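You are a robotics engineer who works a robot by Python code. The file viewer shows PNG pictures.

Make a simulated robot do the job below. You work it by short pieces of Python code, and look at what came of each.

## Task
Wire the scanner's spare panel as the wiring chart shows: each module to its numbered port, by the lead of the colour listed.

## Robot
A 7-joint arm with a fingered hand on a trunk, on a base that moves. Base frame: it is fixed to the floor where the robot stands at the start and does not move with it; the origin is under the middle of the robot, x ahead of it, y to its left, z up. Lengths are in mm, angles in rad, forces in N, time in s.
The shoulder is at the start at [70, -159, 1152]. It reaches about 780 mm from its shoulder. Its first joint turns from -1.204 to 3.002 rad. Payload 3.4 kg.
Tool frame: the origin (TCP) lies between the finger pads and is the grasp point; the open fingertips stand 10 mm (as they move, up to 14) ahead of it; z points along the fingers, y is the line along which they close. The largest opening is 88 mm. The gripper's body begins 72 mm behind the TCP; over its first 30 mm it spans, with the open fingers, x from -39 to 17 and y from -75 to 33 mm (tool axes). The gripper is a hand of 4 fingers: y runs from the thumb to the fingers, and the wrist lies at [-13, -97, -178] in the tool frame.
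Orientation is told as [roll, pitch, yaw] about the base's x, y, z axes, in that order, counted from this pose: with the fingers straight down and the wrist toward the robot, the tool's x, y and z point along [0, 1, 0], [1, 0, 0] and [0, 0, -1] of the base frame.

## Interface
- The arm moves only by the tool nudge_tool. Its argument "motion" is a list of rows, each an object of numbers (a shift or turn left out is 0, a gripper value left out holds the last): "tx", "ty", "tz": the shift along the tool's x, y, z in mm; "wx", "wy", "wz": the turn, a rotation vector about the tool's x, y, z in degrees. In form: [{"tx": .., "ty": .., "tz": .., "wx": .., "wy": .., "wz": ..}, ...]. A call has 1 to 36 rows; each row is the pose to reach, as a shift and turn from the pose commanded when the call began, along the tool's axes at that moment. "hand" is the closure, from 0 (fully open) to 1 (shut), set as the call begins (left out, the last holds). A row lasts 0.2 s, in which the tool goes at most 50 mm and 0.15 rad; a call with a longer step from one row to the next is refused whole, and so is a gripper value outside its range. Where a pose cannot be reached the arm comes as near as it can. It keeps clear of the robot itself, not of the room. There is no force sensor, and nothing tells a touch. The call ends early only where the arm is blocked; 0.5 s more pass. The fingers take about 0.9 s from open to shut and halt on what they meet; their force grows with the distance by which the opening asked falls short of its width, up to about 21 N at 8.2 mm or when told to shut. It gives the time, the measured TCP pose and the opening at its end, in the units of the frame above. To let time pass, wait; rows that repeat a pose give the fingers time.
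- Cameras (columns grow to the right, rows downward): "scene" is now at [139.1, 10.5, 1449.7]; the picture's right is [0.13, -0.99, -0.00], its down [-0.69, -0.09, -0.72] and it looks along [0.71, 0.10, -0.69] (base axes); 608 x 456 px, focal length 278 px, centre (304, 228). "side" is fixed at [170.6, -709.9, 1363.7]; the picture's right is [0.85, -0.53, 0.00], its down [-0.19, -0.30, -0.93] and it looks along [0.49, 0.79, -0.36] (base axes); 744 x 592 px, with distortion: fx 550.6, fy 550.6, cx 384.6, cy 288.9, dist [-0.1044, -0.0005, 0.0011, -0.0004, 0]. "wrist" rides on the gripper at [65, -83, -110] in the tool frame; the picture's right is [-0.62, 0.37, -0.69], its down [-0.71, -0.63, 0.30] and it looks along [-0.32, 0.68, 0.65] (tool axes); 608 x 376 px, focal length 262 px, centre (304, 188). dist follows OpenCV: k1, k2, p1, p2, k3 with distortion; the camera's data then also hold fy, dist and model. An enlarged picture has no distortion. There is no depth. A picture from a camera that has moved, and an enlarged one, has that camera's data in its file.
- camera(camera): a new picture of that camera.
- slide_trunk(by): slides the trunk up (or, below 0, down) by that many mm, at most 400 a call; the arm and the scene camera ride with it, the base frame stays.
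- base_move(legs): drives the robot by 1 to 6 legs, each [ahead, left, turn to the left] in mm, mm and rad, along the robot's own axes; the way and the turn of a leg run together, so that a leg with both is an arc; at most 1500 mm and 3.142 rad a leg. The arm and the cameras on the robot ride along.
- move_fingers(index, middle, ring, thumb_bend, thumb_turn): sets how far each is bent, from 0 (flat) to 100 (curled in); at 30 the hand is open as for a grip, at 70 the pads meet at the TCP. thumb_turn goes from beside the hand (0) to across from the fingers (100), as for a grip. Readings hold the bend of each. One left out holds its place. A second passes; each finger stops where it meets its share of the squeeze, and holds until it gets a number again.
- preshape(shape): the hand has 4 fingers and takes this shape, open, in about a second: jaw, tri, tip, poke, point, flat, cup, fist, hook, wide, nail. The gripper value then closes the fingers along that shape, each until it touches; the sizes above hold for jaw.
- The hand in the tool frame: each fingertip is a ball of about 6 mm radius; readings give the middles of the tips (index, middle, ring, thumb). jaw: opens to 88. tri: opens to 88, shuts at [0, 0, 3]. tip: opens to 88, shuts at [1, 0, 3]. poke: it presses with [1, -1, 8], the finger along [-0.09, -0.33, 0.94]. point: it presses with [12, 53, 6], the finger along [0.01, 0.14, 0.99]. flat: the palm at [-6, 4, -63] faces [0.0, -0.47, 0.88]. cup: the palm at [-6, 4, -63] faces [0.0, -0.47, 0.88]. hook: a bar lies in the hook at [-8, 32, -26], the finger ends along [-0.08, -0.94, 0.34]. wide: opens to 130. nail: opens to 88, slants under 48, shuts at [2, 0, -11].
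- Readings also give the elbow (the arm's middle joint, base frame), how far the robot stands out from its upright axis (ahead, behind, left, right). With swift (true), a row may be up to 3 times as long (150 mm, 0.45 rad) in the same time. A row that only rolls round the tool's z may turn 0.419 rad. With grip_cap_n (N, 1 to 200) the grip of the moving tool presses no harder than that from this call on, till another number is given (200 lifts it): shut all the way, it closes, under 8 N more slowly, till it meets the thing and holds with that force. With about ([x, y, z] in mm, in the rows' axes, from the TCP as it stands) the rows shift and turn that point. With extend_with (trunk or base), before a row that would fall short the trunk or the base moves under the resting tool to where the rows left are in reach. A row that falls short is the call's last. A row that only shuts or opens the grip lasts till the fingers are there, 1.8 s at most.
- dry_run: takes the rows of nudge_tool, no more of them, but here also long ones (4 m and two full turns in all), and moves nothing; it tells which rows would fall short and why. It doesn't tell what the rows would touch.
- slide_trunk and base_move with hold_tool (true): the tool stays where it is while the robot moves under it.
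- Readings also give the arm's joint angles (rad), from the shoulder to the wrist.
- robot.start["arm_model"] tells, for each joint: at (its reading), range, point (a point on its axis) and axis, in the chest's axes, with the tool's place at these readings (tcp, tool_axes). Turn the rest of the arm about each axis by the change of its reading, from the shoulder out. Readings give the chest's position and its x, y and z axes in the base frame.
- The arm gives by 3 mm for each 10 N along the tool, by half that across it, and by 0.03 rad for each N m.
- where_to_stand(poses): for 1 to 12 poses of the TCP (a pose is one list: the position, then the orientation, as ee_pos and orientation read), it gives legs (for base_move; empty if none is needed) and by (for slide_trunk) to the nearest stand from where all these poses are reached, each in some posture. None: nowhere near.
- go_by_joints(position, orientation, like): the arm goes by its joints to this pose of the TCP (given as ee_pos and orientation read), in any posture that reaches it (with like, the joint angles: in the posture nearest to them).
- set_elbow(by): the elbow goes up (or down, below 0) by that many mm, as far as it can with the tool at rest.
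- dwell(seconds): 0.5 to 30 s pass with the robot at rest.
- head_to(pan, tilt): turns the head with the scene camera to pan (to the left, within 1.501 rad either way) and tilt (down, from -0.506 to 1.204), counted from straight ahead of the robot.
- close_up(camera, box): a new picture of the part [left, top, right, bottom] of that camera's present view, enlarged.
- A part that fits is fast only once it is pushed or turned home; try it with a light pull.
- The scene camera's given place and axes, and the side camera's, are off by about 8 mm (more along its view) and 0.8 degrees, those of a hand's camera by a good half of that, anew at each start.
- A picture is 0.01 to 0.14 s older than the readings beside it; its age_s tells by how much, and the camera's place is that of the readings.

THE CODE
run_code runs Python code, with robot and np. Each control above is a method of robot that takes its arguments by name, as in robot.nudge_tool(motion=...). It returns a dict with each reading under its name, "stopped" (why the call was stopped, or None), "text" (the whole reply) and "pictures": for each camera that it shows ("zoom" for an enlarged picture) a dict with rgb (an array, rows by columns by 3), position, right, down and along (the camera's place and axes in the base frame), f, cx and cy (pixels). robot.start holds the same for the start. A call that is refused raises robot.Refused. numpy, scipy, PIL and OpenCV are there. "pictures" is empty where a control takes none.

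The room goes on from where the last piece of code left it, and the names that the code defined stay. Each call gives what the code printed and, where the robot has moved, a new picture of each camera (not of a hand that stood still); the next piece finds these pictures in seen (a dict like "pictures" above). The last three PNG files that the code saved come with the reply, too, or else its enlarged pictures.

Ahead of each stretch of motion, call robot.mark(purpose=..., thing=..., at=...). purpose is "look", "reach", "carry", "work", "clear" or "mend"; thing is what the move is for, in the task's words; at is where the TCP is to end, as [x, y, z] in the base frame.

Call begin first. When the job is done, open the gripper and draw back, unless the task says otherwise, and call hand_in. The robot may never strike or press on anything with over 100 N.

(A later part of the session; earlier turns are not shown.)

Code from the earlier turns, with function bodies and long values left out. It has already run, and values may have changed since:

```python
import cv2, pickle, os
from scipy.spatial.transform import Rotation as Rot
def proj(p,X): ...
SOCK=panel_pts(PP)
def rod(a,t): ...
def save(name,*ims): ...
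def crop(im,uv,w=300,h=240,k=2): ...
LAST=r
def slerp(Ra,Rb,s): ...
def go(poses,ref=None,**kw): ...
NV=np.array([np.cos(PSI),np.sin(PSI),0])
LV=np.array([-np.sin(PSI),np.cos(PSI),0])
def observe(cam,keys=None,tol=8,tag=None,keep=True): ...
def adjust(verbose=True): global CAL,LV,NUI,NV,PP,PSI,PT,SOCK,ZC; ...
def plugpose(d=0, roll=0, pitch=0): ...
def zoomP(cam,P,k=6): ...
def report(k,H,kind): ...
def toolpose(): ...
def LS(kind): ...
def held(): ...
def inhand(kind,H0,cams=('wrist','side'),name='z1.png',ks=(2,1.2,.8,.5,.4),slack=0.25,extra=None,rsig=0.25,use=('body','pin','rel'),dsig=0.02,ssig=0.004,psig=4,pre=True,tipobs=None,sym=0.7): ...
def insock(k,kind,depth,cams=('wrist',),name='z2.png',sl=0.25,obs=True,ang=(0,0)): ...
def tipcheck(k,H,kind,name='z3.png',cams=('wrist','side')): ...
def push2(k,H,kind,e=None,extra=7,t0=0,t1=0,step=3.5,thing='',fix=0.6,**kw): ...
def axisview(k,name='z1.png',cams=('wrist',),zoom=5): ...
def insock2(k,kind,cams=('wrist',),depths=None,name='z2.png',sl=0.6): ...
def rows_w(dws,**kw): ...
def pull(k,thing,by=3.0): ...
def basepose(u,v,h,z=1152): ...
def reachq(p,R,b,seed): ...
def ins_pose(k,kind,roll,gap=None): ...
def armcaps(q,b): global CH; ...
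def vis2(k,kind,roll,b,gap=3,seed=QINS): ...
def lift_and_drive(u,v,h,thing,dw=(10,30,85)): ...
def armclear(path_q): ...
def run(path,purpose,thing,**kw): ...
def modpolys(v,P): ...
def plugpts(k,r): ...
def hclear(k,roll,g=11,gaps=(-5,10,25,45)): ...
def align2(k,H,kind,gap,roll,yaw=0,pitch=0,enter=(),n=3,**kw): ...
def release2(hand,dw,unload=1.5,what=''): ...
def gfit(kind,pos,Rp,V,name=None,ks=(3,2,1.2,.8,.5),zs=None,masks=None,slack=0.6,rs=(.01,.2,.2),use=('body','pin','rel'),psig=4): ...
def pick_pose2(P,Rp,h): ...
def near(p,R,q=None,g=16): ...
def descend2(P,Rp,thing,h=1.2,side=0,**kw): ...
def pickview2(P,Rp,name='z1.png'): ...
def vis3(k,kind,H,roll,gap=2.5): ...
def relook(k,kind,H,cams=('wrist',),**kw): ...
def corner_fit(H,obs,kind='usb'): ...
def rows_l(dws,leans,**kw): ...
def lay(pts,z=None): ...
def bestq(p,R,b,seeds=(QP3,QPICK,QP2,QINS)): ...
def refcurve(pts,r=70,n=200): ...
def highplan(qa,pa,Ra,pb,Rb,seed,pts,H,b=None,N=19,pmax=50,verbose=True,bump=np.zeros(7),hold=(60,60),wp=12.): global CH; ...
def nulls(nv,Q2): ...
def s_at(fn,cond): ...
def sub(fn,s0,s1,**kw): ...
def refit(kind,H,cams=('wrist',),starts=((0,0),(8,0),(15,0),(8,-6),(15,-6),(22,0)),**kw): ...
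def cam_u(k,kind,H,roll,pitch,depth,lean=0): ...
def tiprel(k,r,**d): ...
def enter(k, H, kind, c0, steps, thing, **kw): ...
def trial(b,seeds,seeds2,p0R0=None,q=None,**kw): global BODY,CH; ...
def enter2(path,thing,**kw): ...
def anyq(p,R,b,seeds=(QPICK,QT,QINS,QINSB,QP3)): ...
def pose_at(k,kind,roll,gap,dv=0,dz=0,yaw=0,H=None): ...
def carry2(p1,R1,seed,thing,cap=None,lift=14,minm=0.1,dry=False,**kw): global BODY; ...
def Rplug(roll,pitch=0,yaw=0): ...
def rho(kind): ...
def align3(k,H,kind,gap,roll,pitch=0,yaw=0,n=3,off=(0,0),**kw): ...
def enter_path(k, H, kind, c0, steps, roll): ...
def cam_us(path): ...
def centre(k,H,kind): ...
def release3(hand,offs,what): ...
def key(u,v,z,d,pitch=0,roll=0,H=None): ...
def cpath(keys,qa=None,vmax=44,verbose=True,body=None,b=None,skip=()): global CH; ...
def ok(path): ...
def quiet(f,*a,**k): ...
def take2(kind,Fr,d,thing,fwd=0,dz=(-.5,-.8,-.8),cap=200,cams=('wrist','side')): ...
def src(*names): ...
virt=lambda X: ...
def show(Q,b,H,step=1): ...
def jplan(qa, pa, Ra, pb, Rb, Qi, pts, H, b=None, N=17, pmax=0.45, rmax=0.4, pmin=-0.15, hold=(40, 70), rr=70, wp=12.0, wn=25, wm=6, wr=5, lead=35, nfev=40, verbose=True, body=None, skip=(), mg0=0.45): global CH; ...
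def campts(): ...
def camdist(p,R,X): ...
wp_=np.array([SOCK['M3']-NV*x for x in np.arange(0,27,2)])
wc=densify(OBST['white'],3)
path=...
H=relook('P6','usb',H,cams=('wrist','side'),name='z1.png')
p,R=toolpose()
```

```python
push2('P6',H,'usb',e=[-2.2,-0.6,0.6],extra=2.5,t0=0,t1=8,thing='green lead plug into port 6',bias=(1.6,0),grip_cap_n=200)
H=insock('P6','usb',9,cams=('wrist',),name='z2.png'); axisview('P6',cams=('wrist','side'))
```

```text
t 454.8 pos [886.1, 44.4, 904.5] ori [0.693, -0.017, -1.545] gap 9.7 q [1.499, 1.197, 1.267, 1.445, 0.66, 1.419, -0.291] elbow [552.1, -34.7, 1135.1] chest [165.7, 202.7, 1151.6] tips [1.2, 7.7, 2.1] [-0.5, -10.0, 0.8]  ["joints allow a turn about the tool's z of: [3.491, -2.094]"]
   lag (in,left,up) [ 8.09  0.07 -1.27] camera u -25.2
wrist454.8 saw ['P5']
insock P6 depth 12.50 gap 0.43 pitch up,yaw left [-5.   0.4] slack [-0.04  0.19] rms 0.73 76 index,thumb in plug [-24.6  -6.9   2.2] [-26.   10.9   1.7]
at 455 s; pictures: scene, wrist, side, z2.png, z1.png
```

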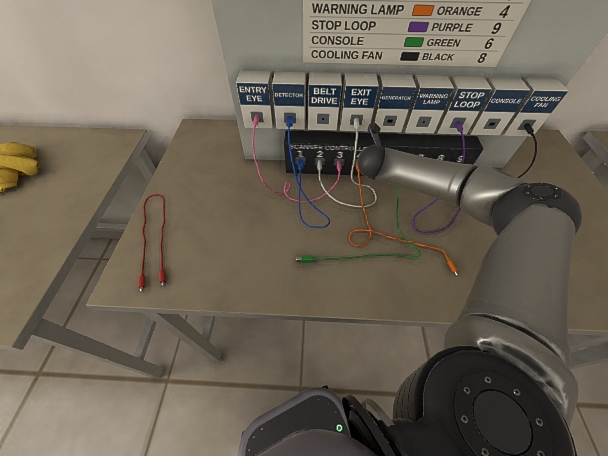

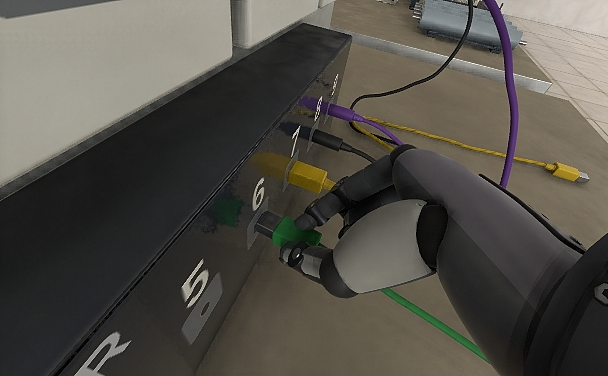

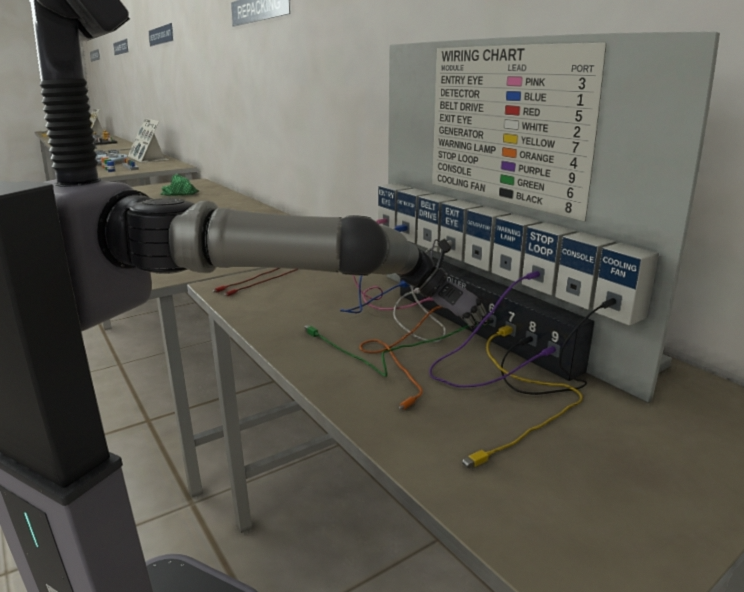

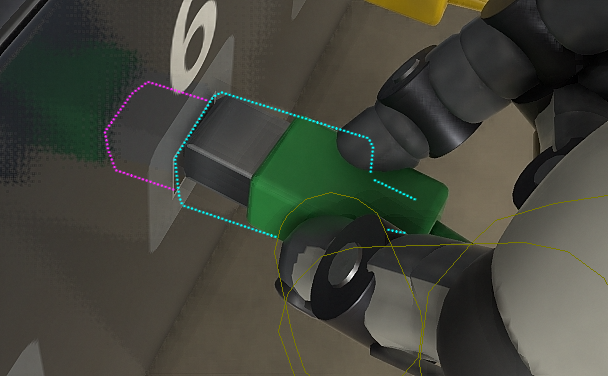

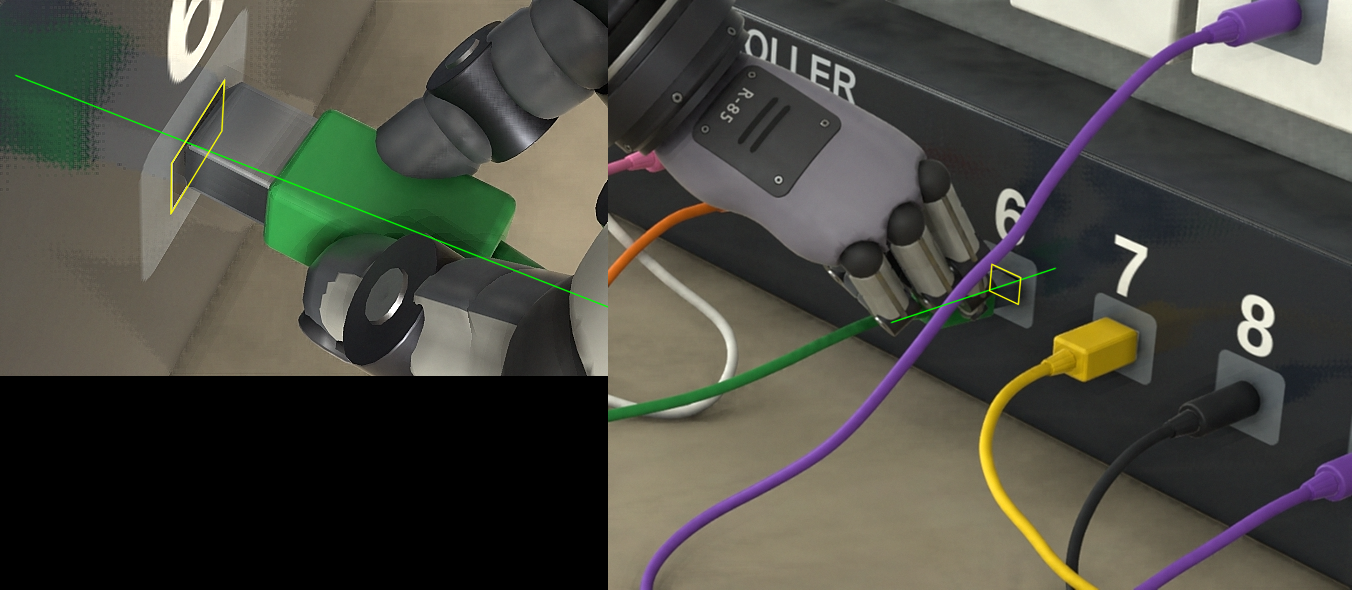

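```python
g=lambda im,k=1.6:np.clip(im.astype(float)*k,0,255).astype(np.uint8)
w=zoomP('wrist',SOCK['P6']-NV*14,5); w2=zoomP('wrist',SOCK['P6']-NV*2,6); s=zoomP('side',SOCK['P6']-NV*14,6)
save('z2.png',g(crop(w2['rgb'],proj(w2,SOCK['P6']-NV*4),300,200,4),2)); save('z3.png',g(crop(s['rgb'],proj(s,SOCK['P6']-NV*18),200,140,6),2))
p,R=toolpose(); B=plugpose(); tp=np.array(LAST['fingertips']); print('tips from socket',[(B.T@(p+R@t-SOCK['P6'])).round(1) for t in tp[[0,3]]])
res=[]
for ro,pi_ in ((0,5),(15,8),(-15,8),(-25,10)):
    Rp=Rplug(ro,pi_); P=SOCK['P6']-Rp[:,0]*12.5; H0=(R.T@(P-p),R.T@Rp)
    try:
        Hh=inhand('usb',H0,cams=('wrist',),pre=False,sym=10,psig=2,name='z1.png'); report('P6',Hh,'usb'); res.append(Hh)
    except Exception as e: print(e)
```

```text
tips from socket [array([-24.7,  -7.1,   4.5]), array([-26.2,  10.7,   4.1])]
inhand [ 8.16  1.37 13.18] roll,pitch,yaw [ 1.7 -2.6 -3.8] index,thumb in plug [-12.   -7.    4.3] [-15.3  10.5   3.8] slack [] sd [0.26 0.37 0.53] [1.6 0.5 0.3] rms 0.59 108 dims [25.77 14.8  11.53 12.93 11.76  8.04]
tip from socket (in,left,up) [ 0.78 -2.6   0.44] face [-12.08  -1.27   0.34] yaw left -5.9 pitch up 0.4 roll 0.7
inhand [ 7.31 -1.02 14.98] roll,pitch,yaw [-8.  -1.1 -4.3] index,thumb in plug [-12.3 -10.4   4.4] [-15.8   7.    6.7] slack [] sd [0.29 0.42 0.6 ] [1.9 0.7 0.7] rms 0.57 104 dims [25.77 14.8  11.53 12.93 11.77  8.05]
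tip from socket (in,left,up) [ 1.36 -0.34 -1.78] face [-11.5    1.07  -1.62] yaw left -6.3 pitch up -0.7 roll -9.1
inhand [ 8.1   1.42 13.22] roll,pitch,yaw [ 0.5 -2.3 -4.1] index,thumb in plug [-11.9  -7.1   4.2] [-15.3  10.4   4. ] slack [] sd [0.26 0.37 0.53] [1.5 0.5 0.3] rms 0.61 108 dims [25.78 14.81 11.53 12.94 11.76  8.05]
tip from socket (in,left,up) [ 0.76 -2.7   0.31] face [-12.1   -1.32   0.28] yaw left -6.1 pitch up 0.2 roll -0.6
inhand [ 8.09  1.44 13.27] roll,pitch,yaw [-0.3 -2.2 -4.1] index,thumb in plug [-12.   -7.2   4.1] [-15.4  10.3   4.2] slack [] sd [0.26 0.37 0.53] [1.5 0.5 0.3] rms 0.64 107 dims [25.79 14.81 11.54 12.94 11.77  8.05]
tip from socket (in,left,up) [ 0.78 -2.71  0.26] face [-12.08  -1.34   0.23] yaw left -6.1 pitch up 0.2 roll -1.4
at 455 s; pictures: z2.png, z3.png, z1.png
```

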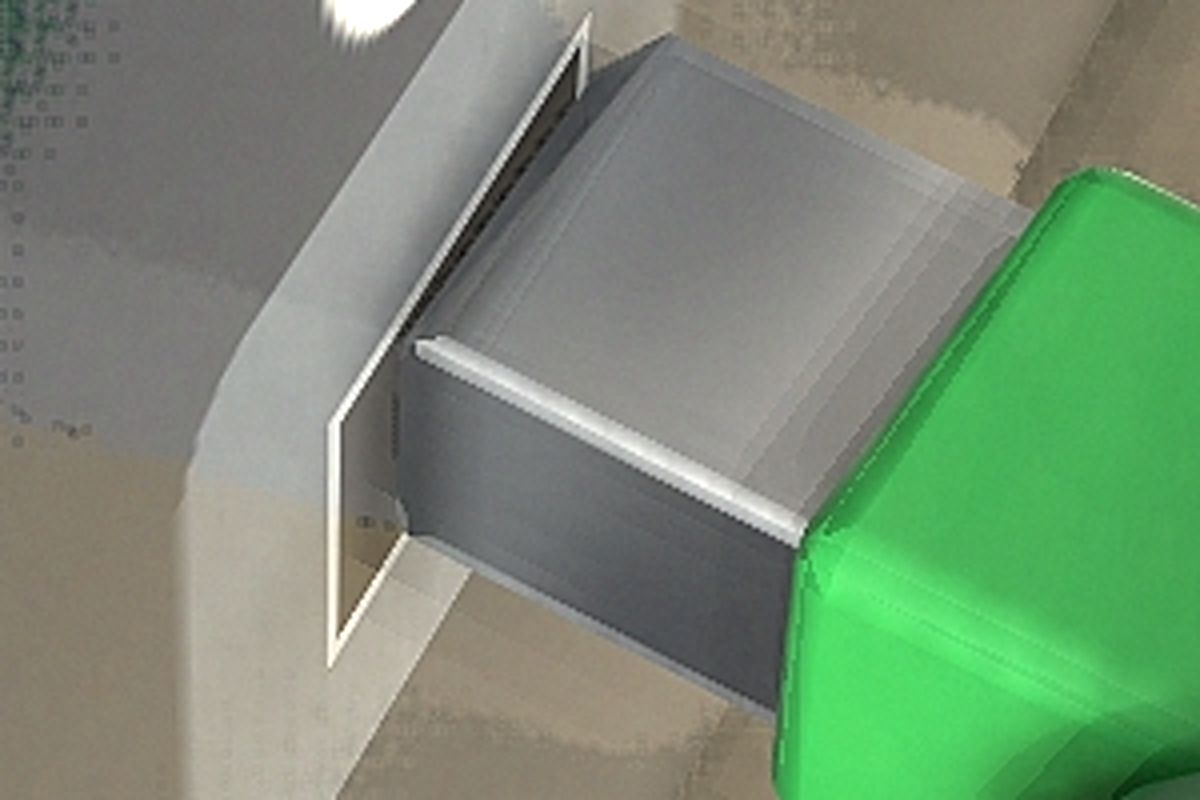

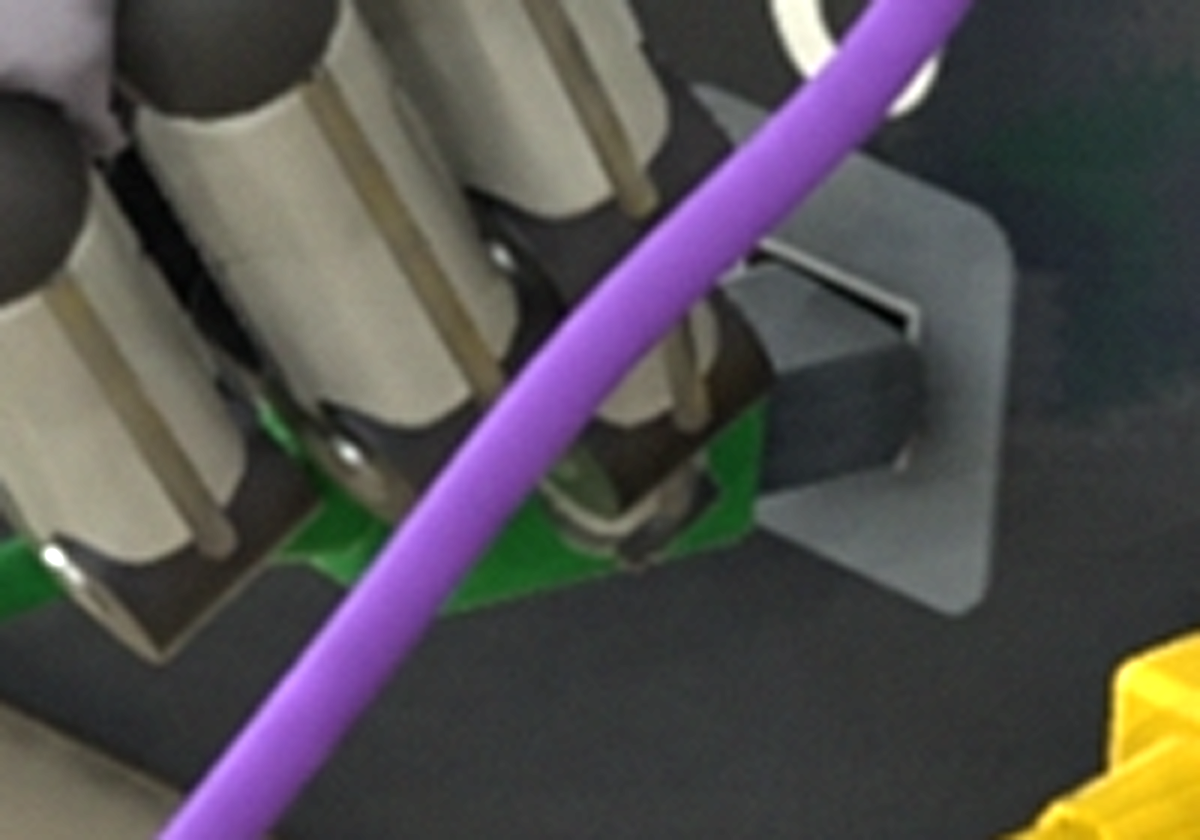

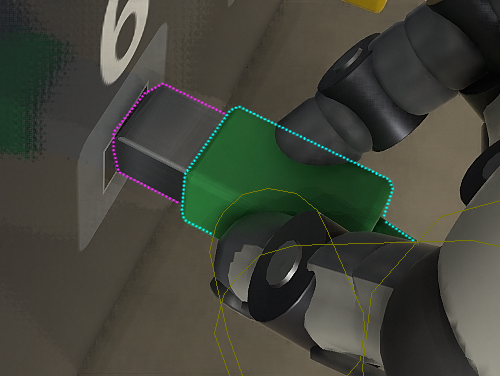

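```python
Hh=inhand('usb',res[0],cams=('wrist','side'),pre=False,sym=10,psig=2,name='z1.png'); report('P6',Hh,'usb')
ims=[]
for v,k_ in ((w,2),(s,5)):
    P=SOCK['P6']-NV*18; uv0=proj(v,P); wd,ht=(600,370) if v is w else (240,148)
    im=g(v['rgb'],1.7); im=cv2.resize(im,None,fx=k_,fy=k_,interpolation=cv2.INTER_CUBIC)
    for t in tp[[0,3]]:
        X=p+R@t; q=proj(v,X)*k_; r=6*v['f']/((X-v['position'])@v['along'])*k_; cv2.circle(im,(int(q[0]),int(q[1])),int(r),(255,255,0),1,cv2.LINE_AA)
    Pp=p+R@Hh[0]; Rp=R@Hh[1]; cs_=np.array([[x,y,z] for x in (0,-25.8) for y in(-7.4,7.4) for z in(-5.76,5.76)]); q=proj(v,Pp+cs_@Rp.T)*k_
    for i in range(8):
        for j in range(i):
            if (cs_[i]!=cs_[j]).sum()==1: cv2.line(im,tuple(q[i].astype(int)),tuple(q[j].astype(int)),(0,255,255),1,cv2.LINE_AA)
    ims.append(im if v is w else crop(im,uv0*k_,1200,740,1))
save('z2.png',ims[0]); save('z3.png',ims[1]); print(LAST['bend'],LAST['fingertips'],LAST['ee_pos'],p)
```

```text
inhand [ 8.09  1.48 13.32] roll,pitch,yaw [ 1.7 -2.6 -3.9] index,thumb in plug [-12.   -6.9   4.5] [-15.3  10.6   3.9] slack [ 0.56 -0.34] sd [0.09 0.13 0.18] [1.  0.2 0.2] rms 0.71 156 dims [25.82 14.83 11.55 12.96 11.78  8.06]
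tip from socket (in,left,up) [ 0.81 -2.72  0.31] face [-12.05  -1.38   0.19] yaw left -5.9 pitch up 0.5 roll 0.7
[69.0, 100.0, 100.0, 64.0, 100.0] [[1.2, 7.7, 2.1], [-6.9, -1.6, -49.0], [-19.9, -3.1, -55.3], [-0.5, -10.0, 0.8]] [886.1, 44.4, 904.5] [884.934  42.882 904.274]
at 455 s; pictures: z1.png, z2.png, z3.png
```

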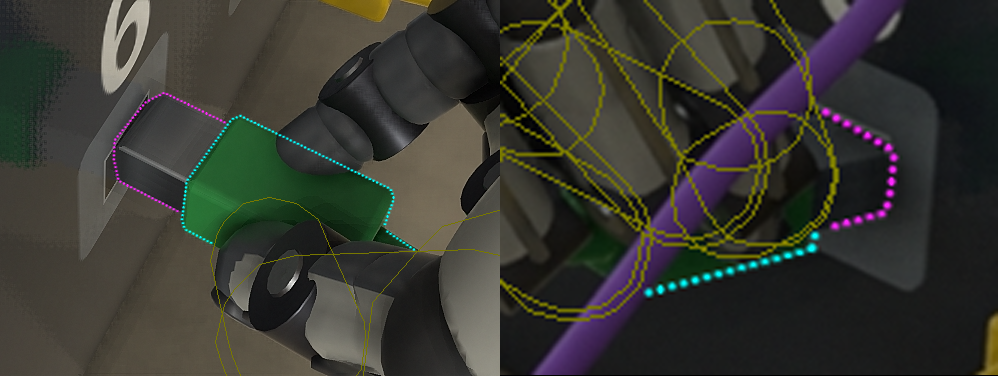

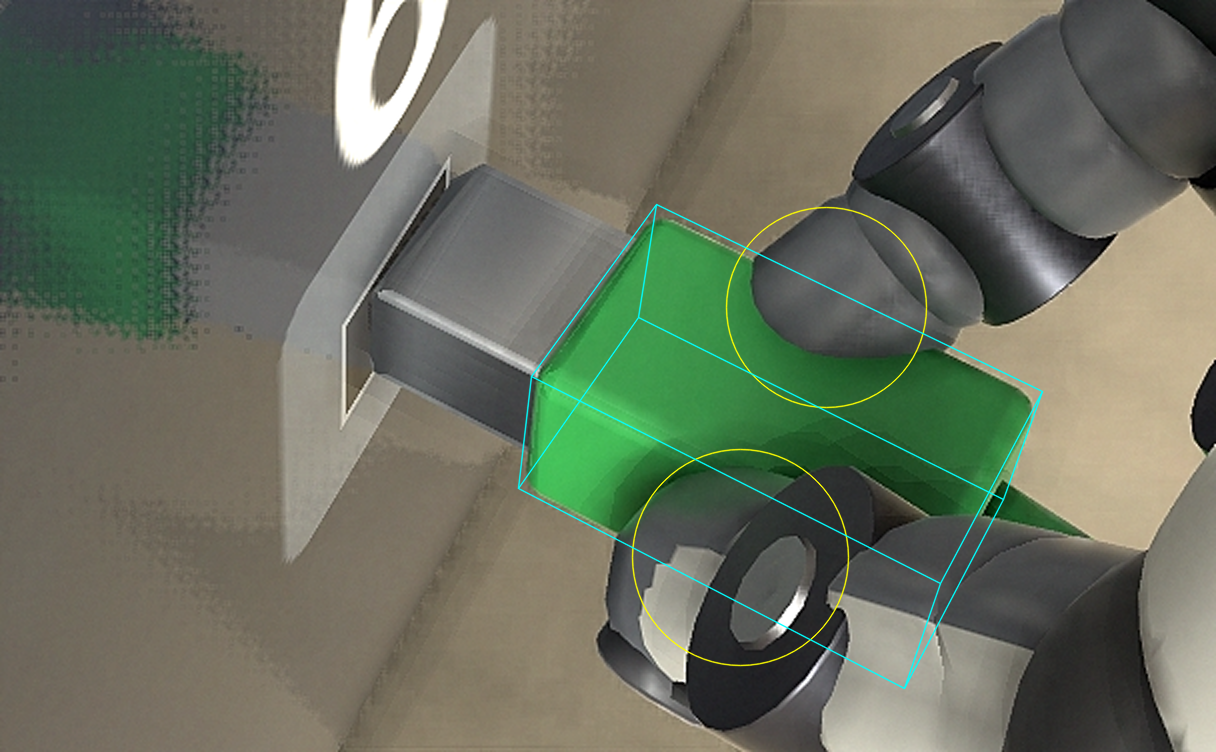

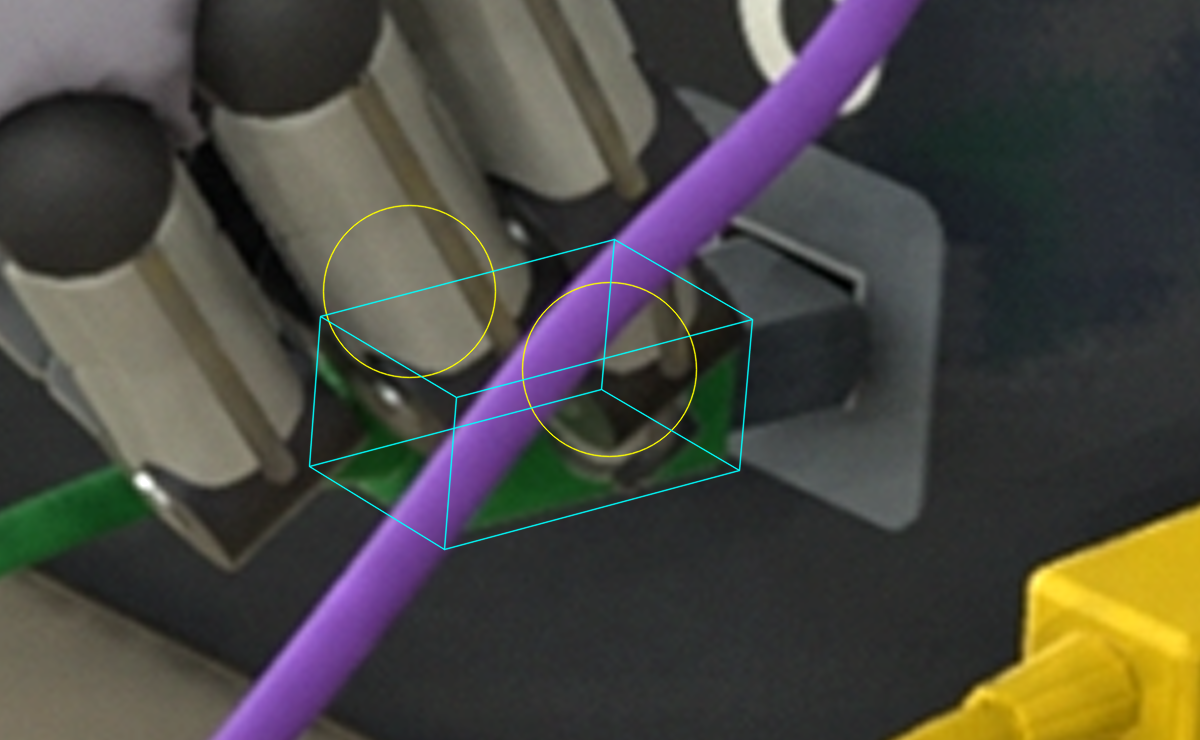

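```python
robot.mark(purpose='mend',thing='green lead plug at port 6',at=(toolpose()[0]-NV*2).tolist())
rows_w([[-3,0,0.2],[-6.5,0.2,0.3],[-8.6,0.4,0.4]])
observe('wrist',tol=5); adjust(False)
H=inhand('usb',Hh,cams=('wrist','side'),pre=True,sym=10,psig=2,name='z1.png'); report('P6',H,'usb'); tipcheck('P6',H,'usb')
```

```text
t 455.9 pos [884.0, 43.9, 904.4] ori [0.7, -0.014, -1.542] gap 9.3 q [1.504, 1.213, 1.265, 1.478, 0.649, 1.429, -0.278] elbow [550.9, -44.1, 1137.3] chest [170.8, 201.8, 1151.3] tips [1.2, 7.7, 2.1] [1.5, -10.2, 0.7]  ["joints allow a turn about the tool's z of: [3.491, -2.094]"]
went [-0.67  0.77 -1.54] lag [ 0.2 -0.3  0.7] camera u -26.3
wrist455.9 saw ['P5']
inhand [10.17  1.2  13.28] roll,pitch,yaw [ 4.  -2.9 -4.7] index,thumb in plug [-13.4  -7.4   3.5] [-15.6  10.4   3.6] slack [ 0.53 -0.46] sd [0.1  0.13 0.19] [1.2 0.2 0.2] rms 0.75 142 dims [25.71 14.76 11.5  12.9  11.73  8.03]
tip from socket (in,left,up) [ 0.93 -2.32  0.11] face [-11.9   -0.78  -0.06] yaw left -6.8 pitch up 0.8 roll 3.1
at 456 s; pictures: scene, wrist, side, z1.png, z3.png
```

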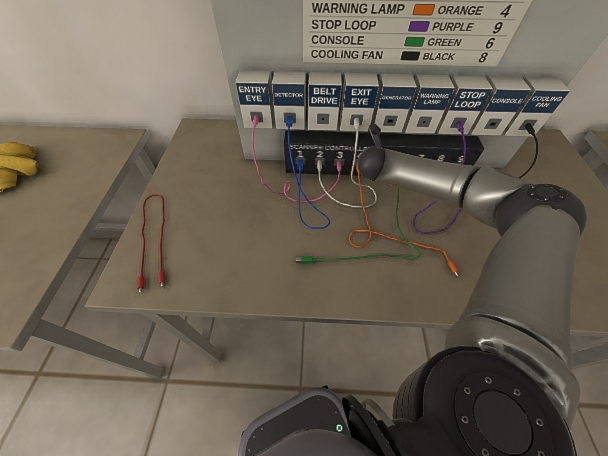

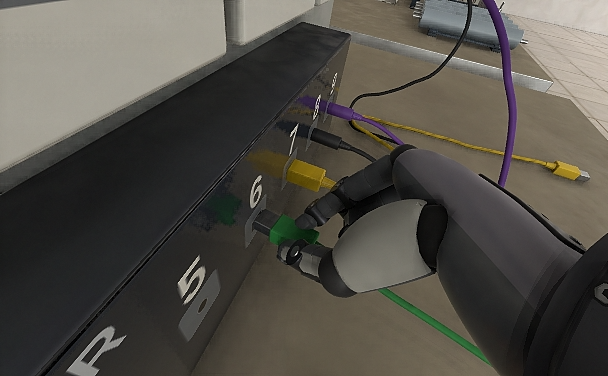

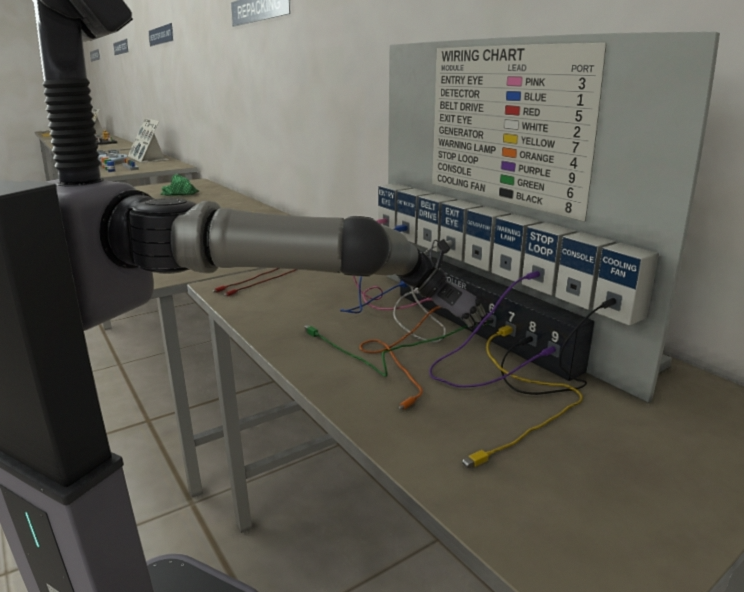

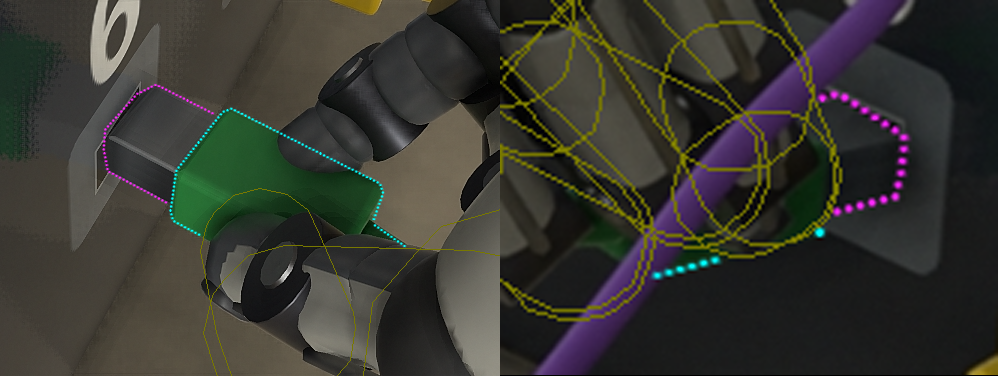

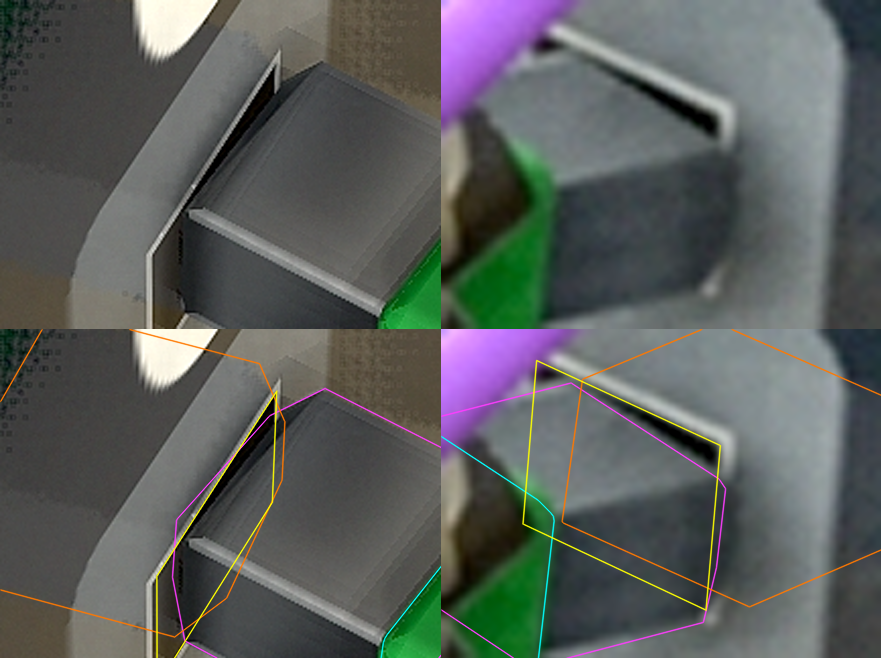

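```python
p0,R0=toolpose(); B=plugpose(); th=H[0]+LS('usb')*H[1][:,0]; t0_=p0+R0@th; R1=Rplug(1.0,0.8,0)@H[1].T
path=[(t0_+B@np.array(dw)-slerp(R0,R1,f)@th,slerp(R0,R1,f)) for dw,f in (((-1.3,0,0),0),((-2.1,1.0,0),.45),((-2.3,2.2,0),.85),((-2.3,2.6,0),1))]
robot.mark(purpose='mend',thing='green lead plug at port 6',at=path[-1][0].tolist()); go(path,ref=(p0,R0))
observe('wrist',tol=5); adjust(False)
H=inhand('usb',H,cams=('wrist','side'),pre=True,sym=10,psig=2,name='z1.png'); report('P6',H,'usb'); tipcheck('P6',H,'usb')
```

```text
t 457.3 pos [881.6, 42.7, 903.8] ori [0.699, -0.056, -1.422] gap 10.0 q [1.517, 1.271, 1.237, 1.546, 0.574, 1.365, -0.339] elbow [543.8, -51.6, 1137.9] chest [171.0, 201.7, 1151.3] tips [1.1, 9.2, 2.9] [3.4, -10.6, 2.3]  ["joints allow a turn about the tool's z of: [3.491, -1.92]"]
   err [0.56 0.43 1.18] [-0.21 -0.28  0.21]
wrist457.3 saw ['P5']
inhand [11.89 -0.77 12.66] roll,pitch,yaw [-1.7 -4.8 -3.3] index,thumb in plug [-13.9 -10.8   0.9] [-13.5   9.    3.4] slack [ 0. -0.] sd [0.25 0.38 0.53] [2.1 0.6 0.4] rms 0.53 116 dims [25.81 14.81 11.54 12.95 11.78  8.06]
tip from socket (in,left,up) [-0.25  2.65  3.29] face [-13.15   2.23   2.61] yaw left 1.9 pitch up 3.0 roll -4.8
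at 457 s; pictures: scene, wrist, side, z1.png, z3.png
```

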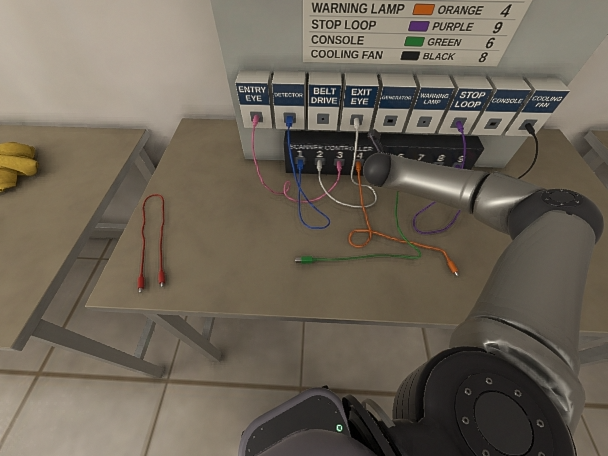

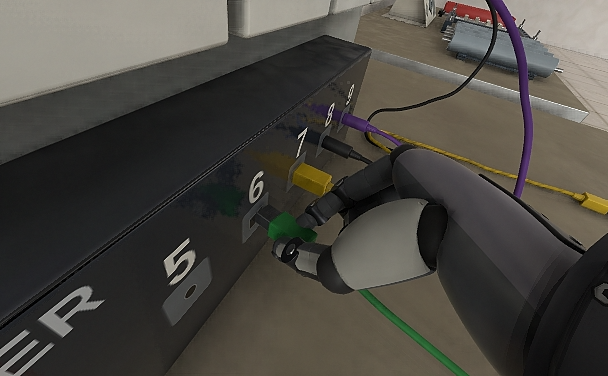

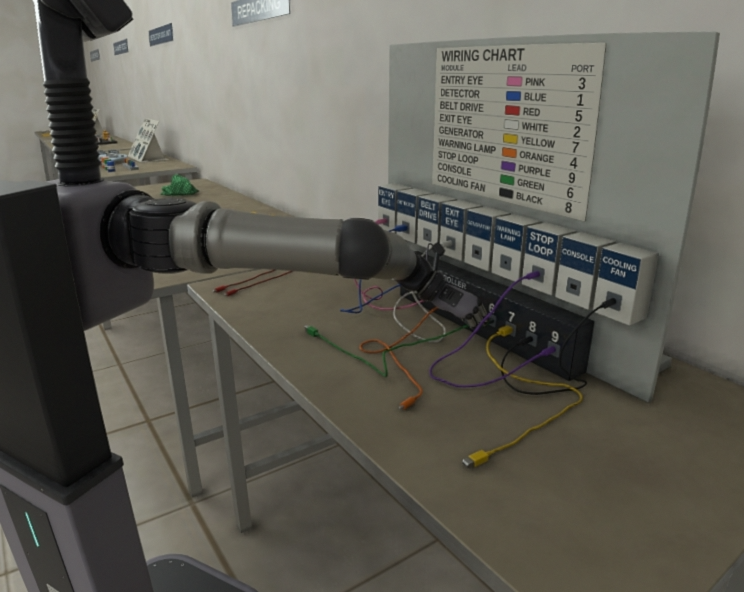

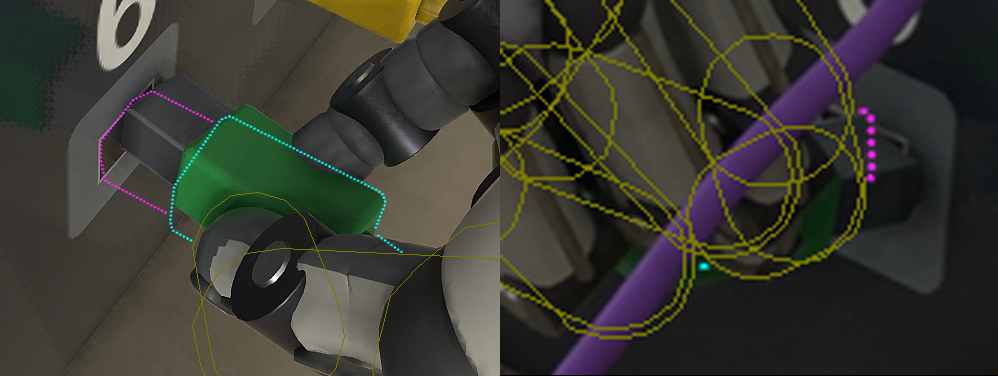

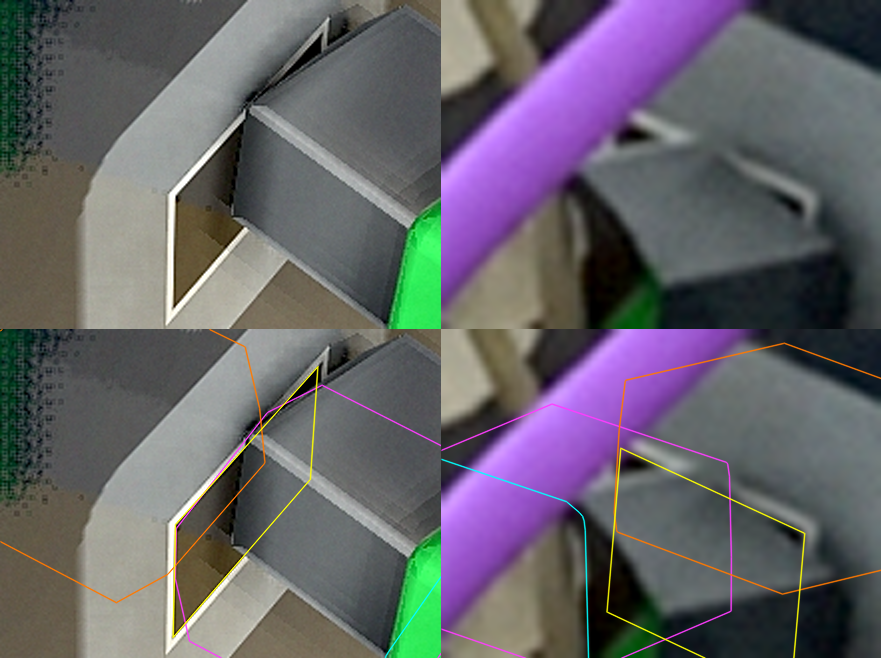

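```python
p,R=toolpose(); B=plugpose(); tp=np.array(LAST['fingertips']); print('tips from socket',[(B.T@(p+R@t-SOCK['P6'])).round(1) for t in tp[[0,3]]])
best=[]
for ro,pi_,yw,off in ((0,0,-14,-5),(10,0,-14,-5),(8,3,-18,-6),(0,3,-10,-4)):
    Rp=Rplug(0,pi_,yw)@rod(np.array([1.,0,0]),np.radians(ro)); P=SOCK['P6']+LV*off-Rp[:,0]*12.9; H0=(R.T@(P-p),R.T@Rp)
    try:
        Hh,t_=quiet(inhand,'usb',H0,cams=('wrist','side'),pre=False,sym=10,psig=2,name='z1.png',ks=(3,2,1.2,.8,.5)); print(t_[:190]); report('P6',Hh,'usb'); best.append(Hh)
    except Exception as e: print(e)
w=zoomP('wrist',SOCK['P6']-NV*16,5); save('z2.png',cv2.resize(g(w['rgb'],1.8),None,fx=2,fy=2,interpolation=cv2.INTER_CUBIC))
```

```text
tips from socket [array([-26.8,  -8.9,   3.7]), array([-27.1,  11. ,   4.6])]
inhand [11.09  4.35 14.42] roll,pitch,yaw [  9.9  -3.  -14.8] index,thumb in plug [-13.3  -8.1   3.7] [-17.1  11.5   2.4] slack [ 0.34 -0.18] sd [0.09 0.13 0.18] [1.1 0.2 0.2] rms 0.56 133 d
tip from socket (in,left,up) [ 0.55 -5.18  1.15] face [-12.19  -2.93   1.03] yaw left -10.0 pitch up 0.5 roll 6.7
inhand [11.09  4.35 14.41] roll,pitch,yaw [  9.9  -3.  -14.8] index,thumb in plug [-13.3  -8.1   3.7] [-17.1  11.5   2.3] slack [ 0.33 -0.18] sd [0.09 0.13 0.18] [1.1 0.2 0.2] rms 0.55 133 d
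tip from socket (in,left,up) [ 0.54 -5.17  1.15] face [-12.19  -2.92   1.04] yaw left -10.0 pitch up 0.5 roll 6.8
inhand [11.09  4.35 14.41] roll,pitch,yaw [  9.8  -2.9 -14.8] index,thumb in plug [-13.3  -8.1   3.7] [-17.1  11.5   2.4] slack [ 0.29 -0.16] sd [0.09 0.13 0.18] [1.1 0.2 0.2] rms 0.60 132 d
tip from socket (in,left,up) [ 0.54 -5.18  1.14] face [-12.2   -2.92   1.03] yaw left -10.1 pitch up 0.5 roll 6.7
inhand [11.1   4.36 14.43] roll,pitch,yaw [ 10.   -3.  -14.8] index,thumb in plug [-13.3  -8.    3.8] [-17.1  11.5   2.3] slack [ 0.3  -0.16] sd [0.09 0.13 0.18] [1.1 0.2 0.2] rms 0.61 133 d
tip from socket (in,left,up) [ 0.56 -5.18  1.14] face [-12.18  -2.93   1.03] yaw left -10.0 pitch up 0.5 roll 6.8
at 457 s; pictures: z1.png, z2.png
```

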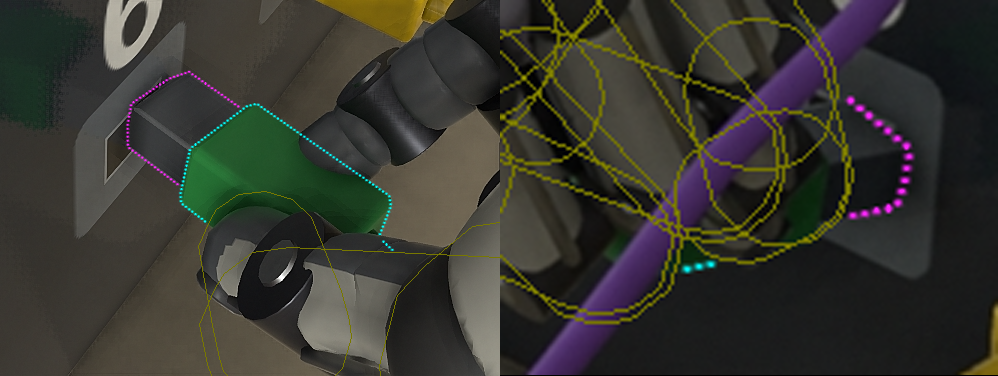

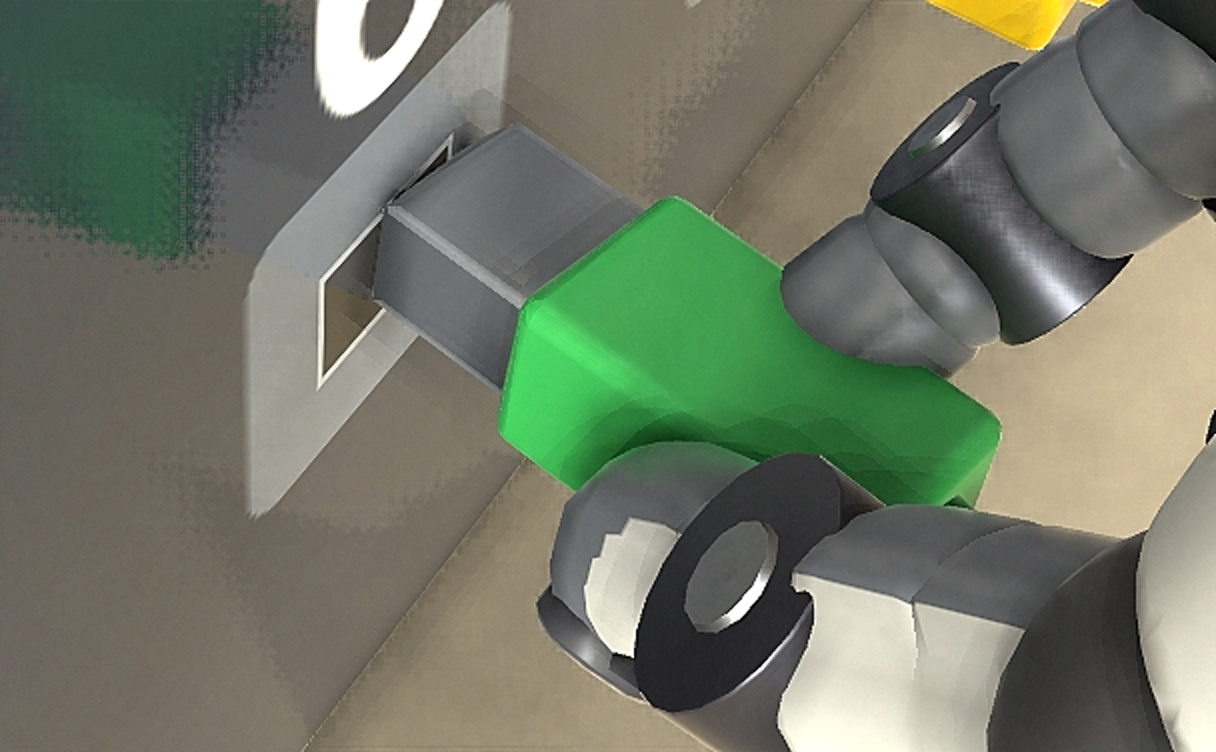

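```python
H=best[0]; p0,R0=toolpose(); B=plugpose(); th=H[0]+LS('usb')*H[1][:,0]; t0_=p0+R0@th; R1=Rplug(2.0,0.5,-1.5)@H[1].T
path=[(t0_+B@np.array(dw)-slerp(R0,R1,f)@th,slerp(R0,R1,f)) for dw,f in (((-2.2,0,0),0),((-3.6,1.8,-.4),.4),((-4,4.0,-.9),.85),((-4,4.8,-1.1),1))]
print(near(*path[-1]))
robot.mark(purpose='mend',thing='green lead plug at port 6',at=path[-1][0].tolist()); go(path,ref=(p0,R0))
observe('wrist',tol=5); adjust(False)
def multi(k,H,kind,cams=('wrist','side'),var=((0,0,0),(0,0,6),(0,0,-6),(0,-5,0)),**kw):
    tp=np.array(LAST['fingertips']); mid=(tp[0]+tp[3])/2; best=None
    for a in var:
        dR=Rot.from_rotvec(H[1]@np.radians(a)).as_matrix(); H0=(mid+dR@(H[0]-mid),dR@H[1])
        try: Hh,t_=quiet(inhand,kind,H0,cams=cams,pre=False,sym=10,psig=2,name='z1.png',ks=(3,2,1.2,.8,.5),**kw)
        except Exception as e: print(e); continue
        rms,m=t_.split('rms ')[1].split()[:2]; sc=float(rms)/np.sqrt(float(m)); print(a,t_.split(' slack')[0],rms,m)
        if best is None or sc<best[0]: best=(sc,Hh)
    Hh=inhand(kind,best[1],cams=cams,pre=False,sym=10,psig=2,name='z1.png',ks=(.8,.5,.4),**kw); multi.e=report(k,Hh,kind); tipcheck(k,Hh,kind); return Hh
H=multi('P6',H,'usb')
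```

```text
{'plugs': (24, (0, 17, 3, 7)), 'white': (15, (69, -92, -119, 19)), 'yellow': (27, (-24, 20, -31, 9)), 'arm': 45}
t 458.6 pos [877.3, 42.7, 901.2] ori [0.675, -0.132, -1.275] gap 9.2 q [1.527, 1.326, 1.203, 1.621, 0.476, 1.304, -0.422] elbow [531.3, -67.9, 1141.2] chest [171.3, 201.6, 1151.3] tips [1.1, 9.2, 2.9] [2.0, -11.3, 1.1]  ["joints allow a turn about the tool's z of: [3.665, -1.745]"]
   err [ 0.3   0.43 -1.52] [-0.04  0.05 -0.13]
wrist458.6 saw ['P5', 'P6']
(0, 0, 0) inhand [11.26  3.18 14.22] roll,pitch,yaw [  7.6  -5.5 -10.4] index,thumb in plug [-13.6  -8.3   4. ] [-17.7  11.9   3.4] 0.67 120
(0, 0, 6) inhand [11.17  3.3  14.39] roll,pitch,yaw [  7.2  -5.7 -10.2] index,thumb in plug [-13.6  -8.1   4.1] [-17.7  12.1   3.7] 0.62 119
(0, 0, -6) inhand [10.6   7.11 15.61] roll,pitch,yaw [ 48.4  -7.  -10.8] index,thumb in plug [-14.6  -0.8   6.4] [-19.5  13.8  -7.2] 0.70 140
(0, -5, 0) inhand [11.18  3.28 14.36] roll,pitch,yaw [  6.9  -5.7 -10.3] index,thumb in plug [-13.6  -8.2   4.1] [-17.7  12.    3.8] 0.61 118
inhand [11.2   3.23 14.3 ] roll,pitch,yaw [  6.8  -5.3 -10.5] index,thumb in plug [-13.6  -8.3   3.9] [-17.8  11.9   3.6] slack [ 0.31 -0.21] sd [0.1  0.14 0.2 ] [1.3 0.3 0.3] rms 0.60 120 dims [25.83 14.83 11.56 12.96 11.79  8.06]
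tip from socket (in,left,up) [-3.63  1.97  0.31] face [-16.53   1.33  -0.33] yaw left 2.8 pitch up 2.8 roll -0.8
at 459 s; pictures: scene, wrist, side, z1.png, z3.png
```

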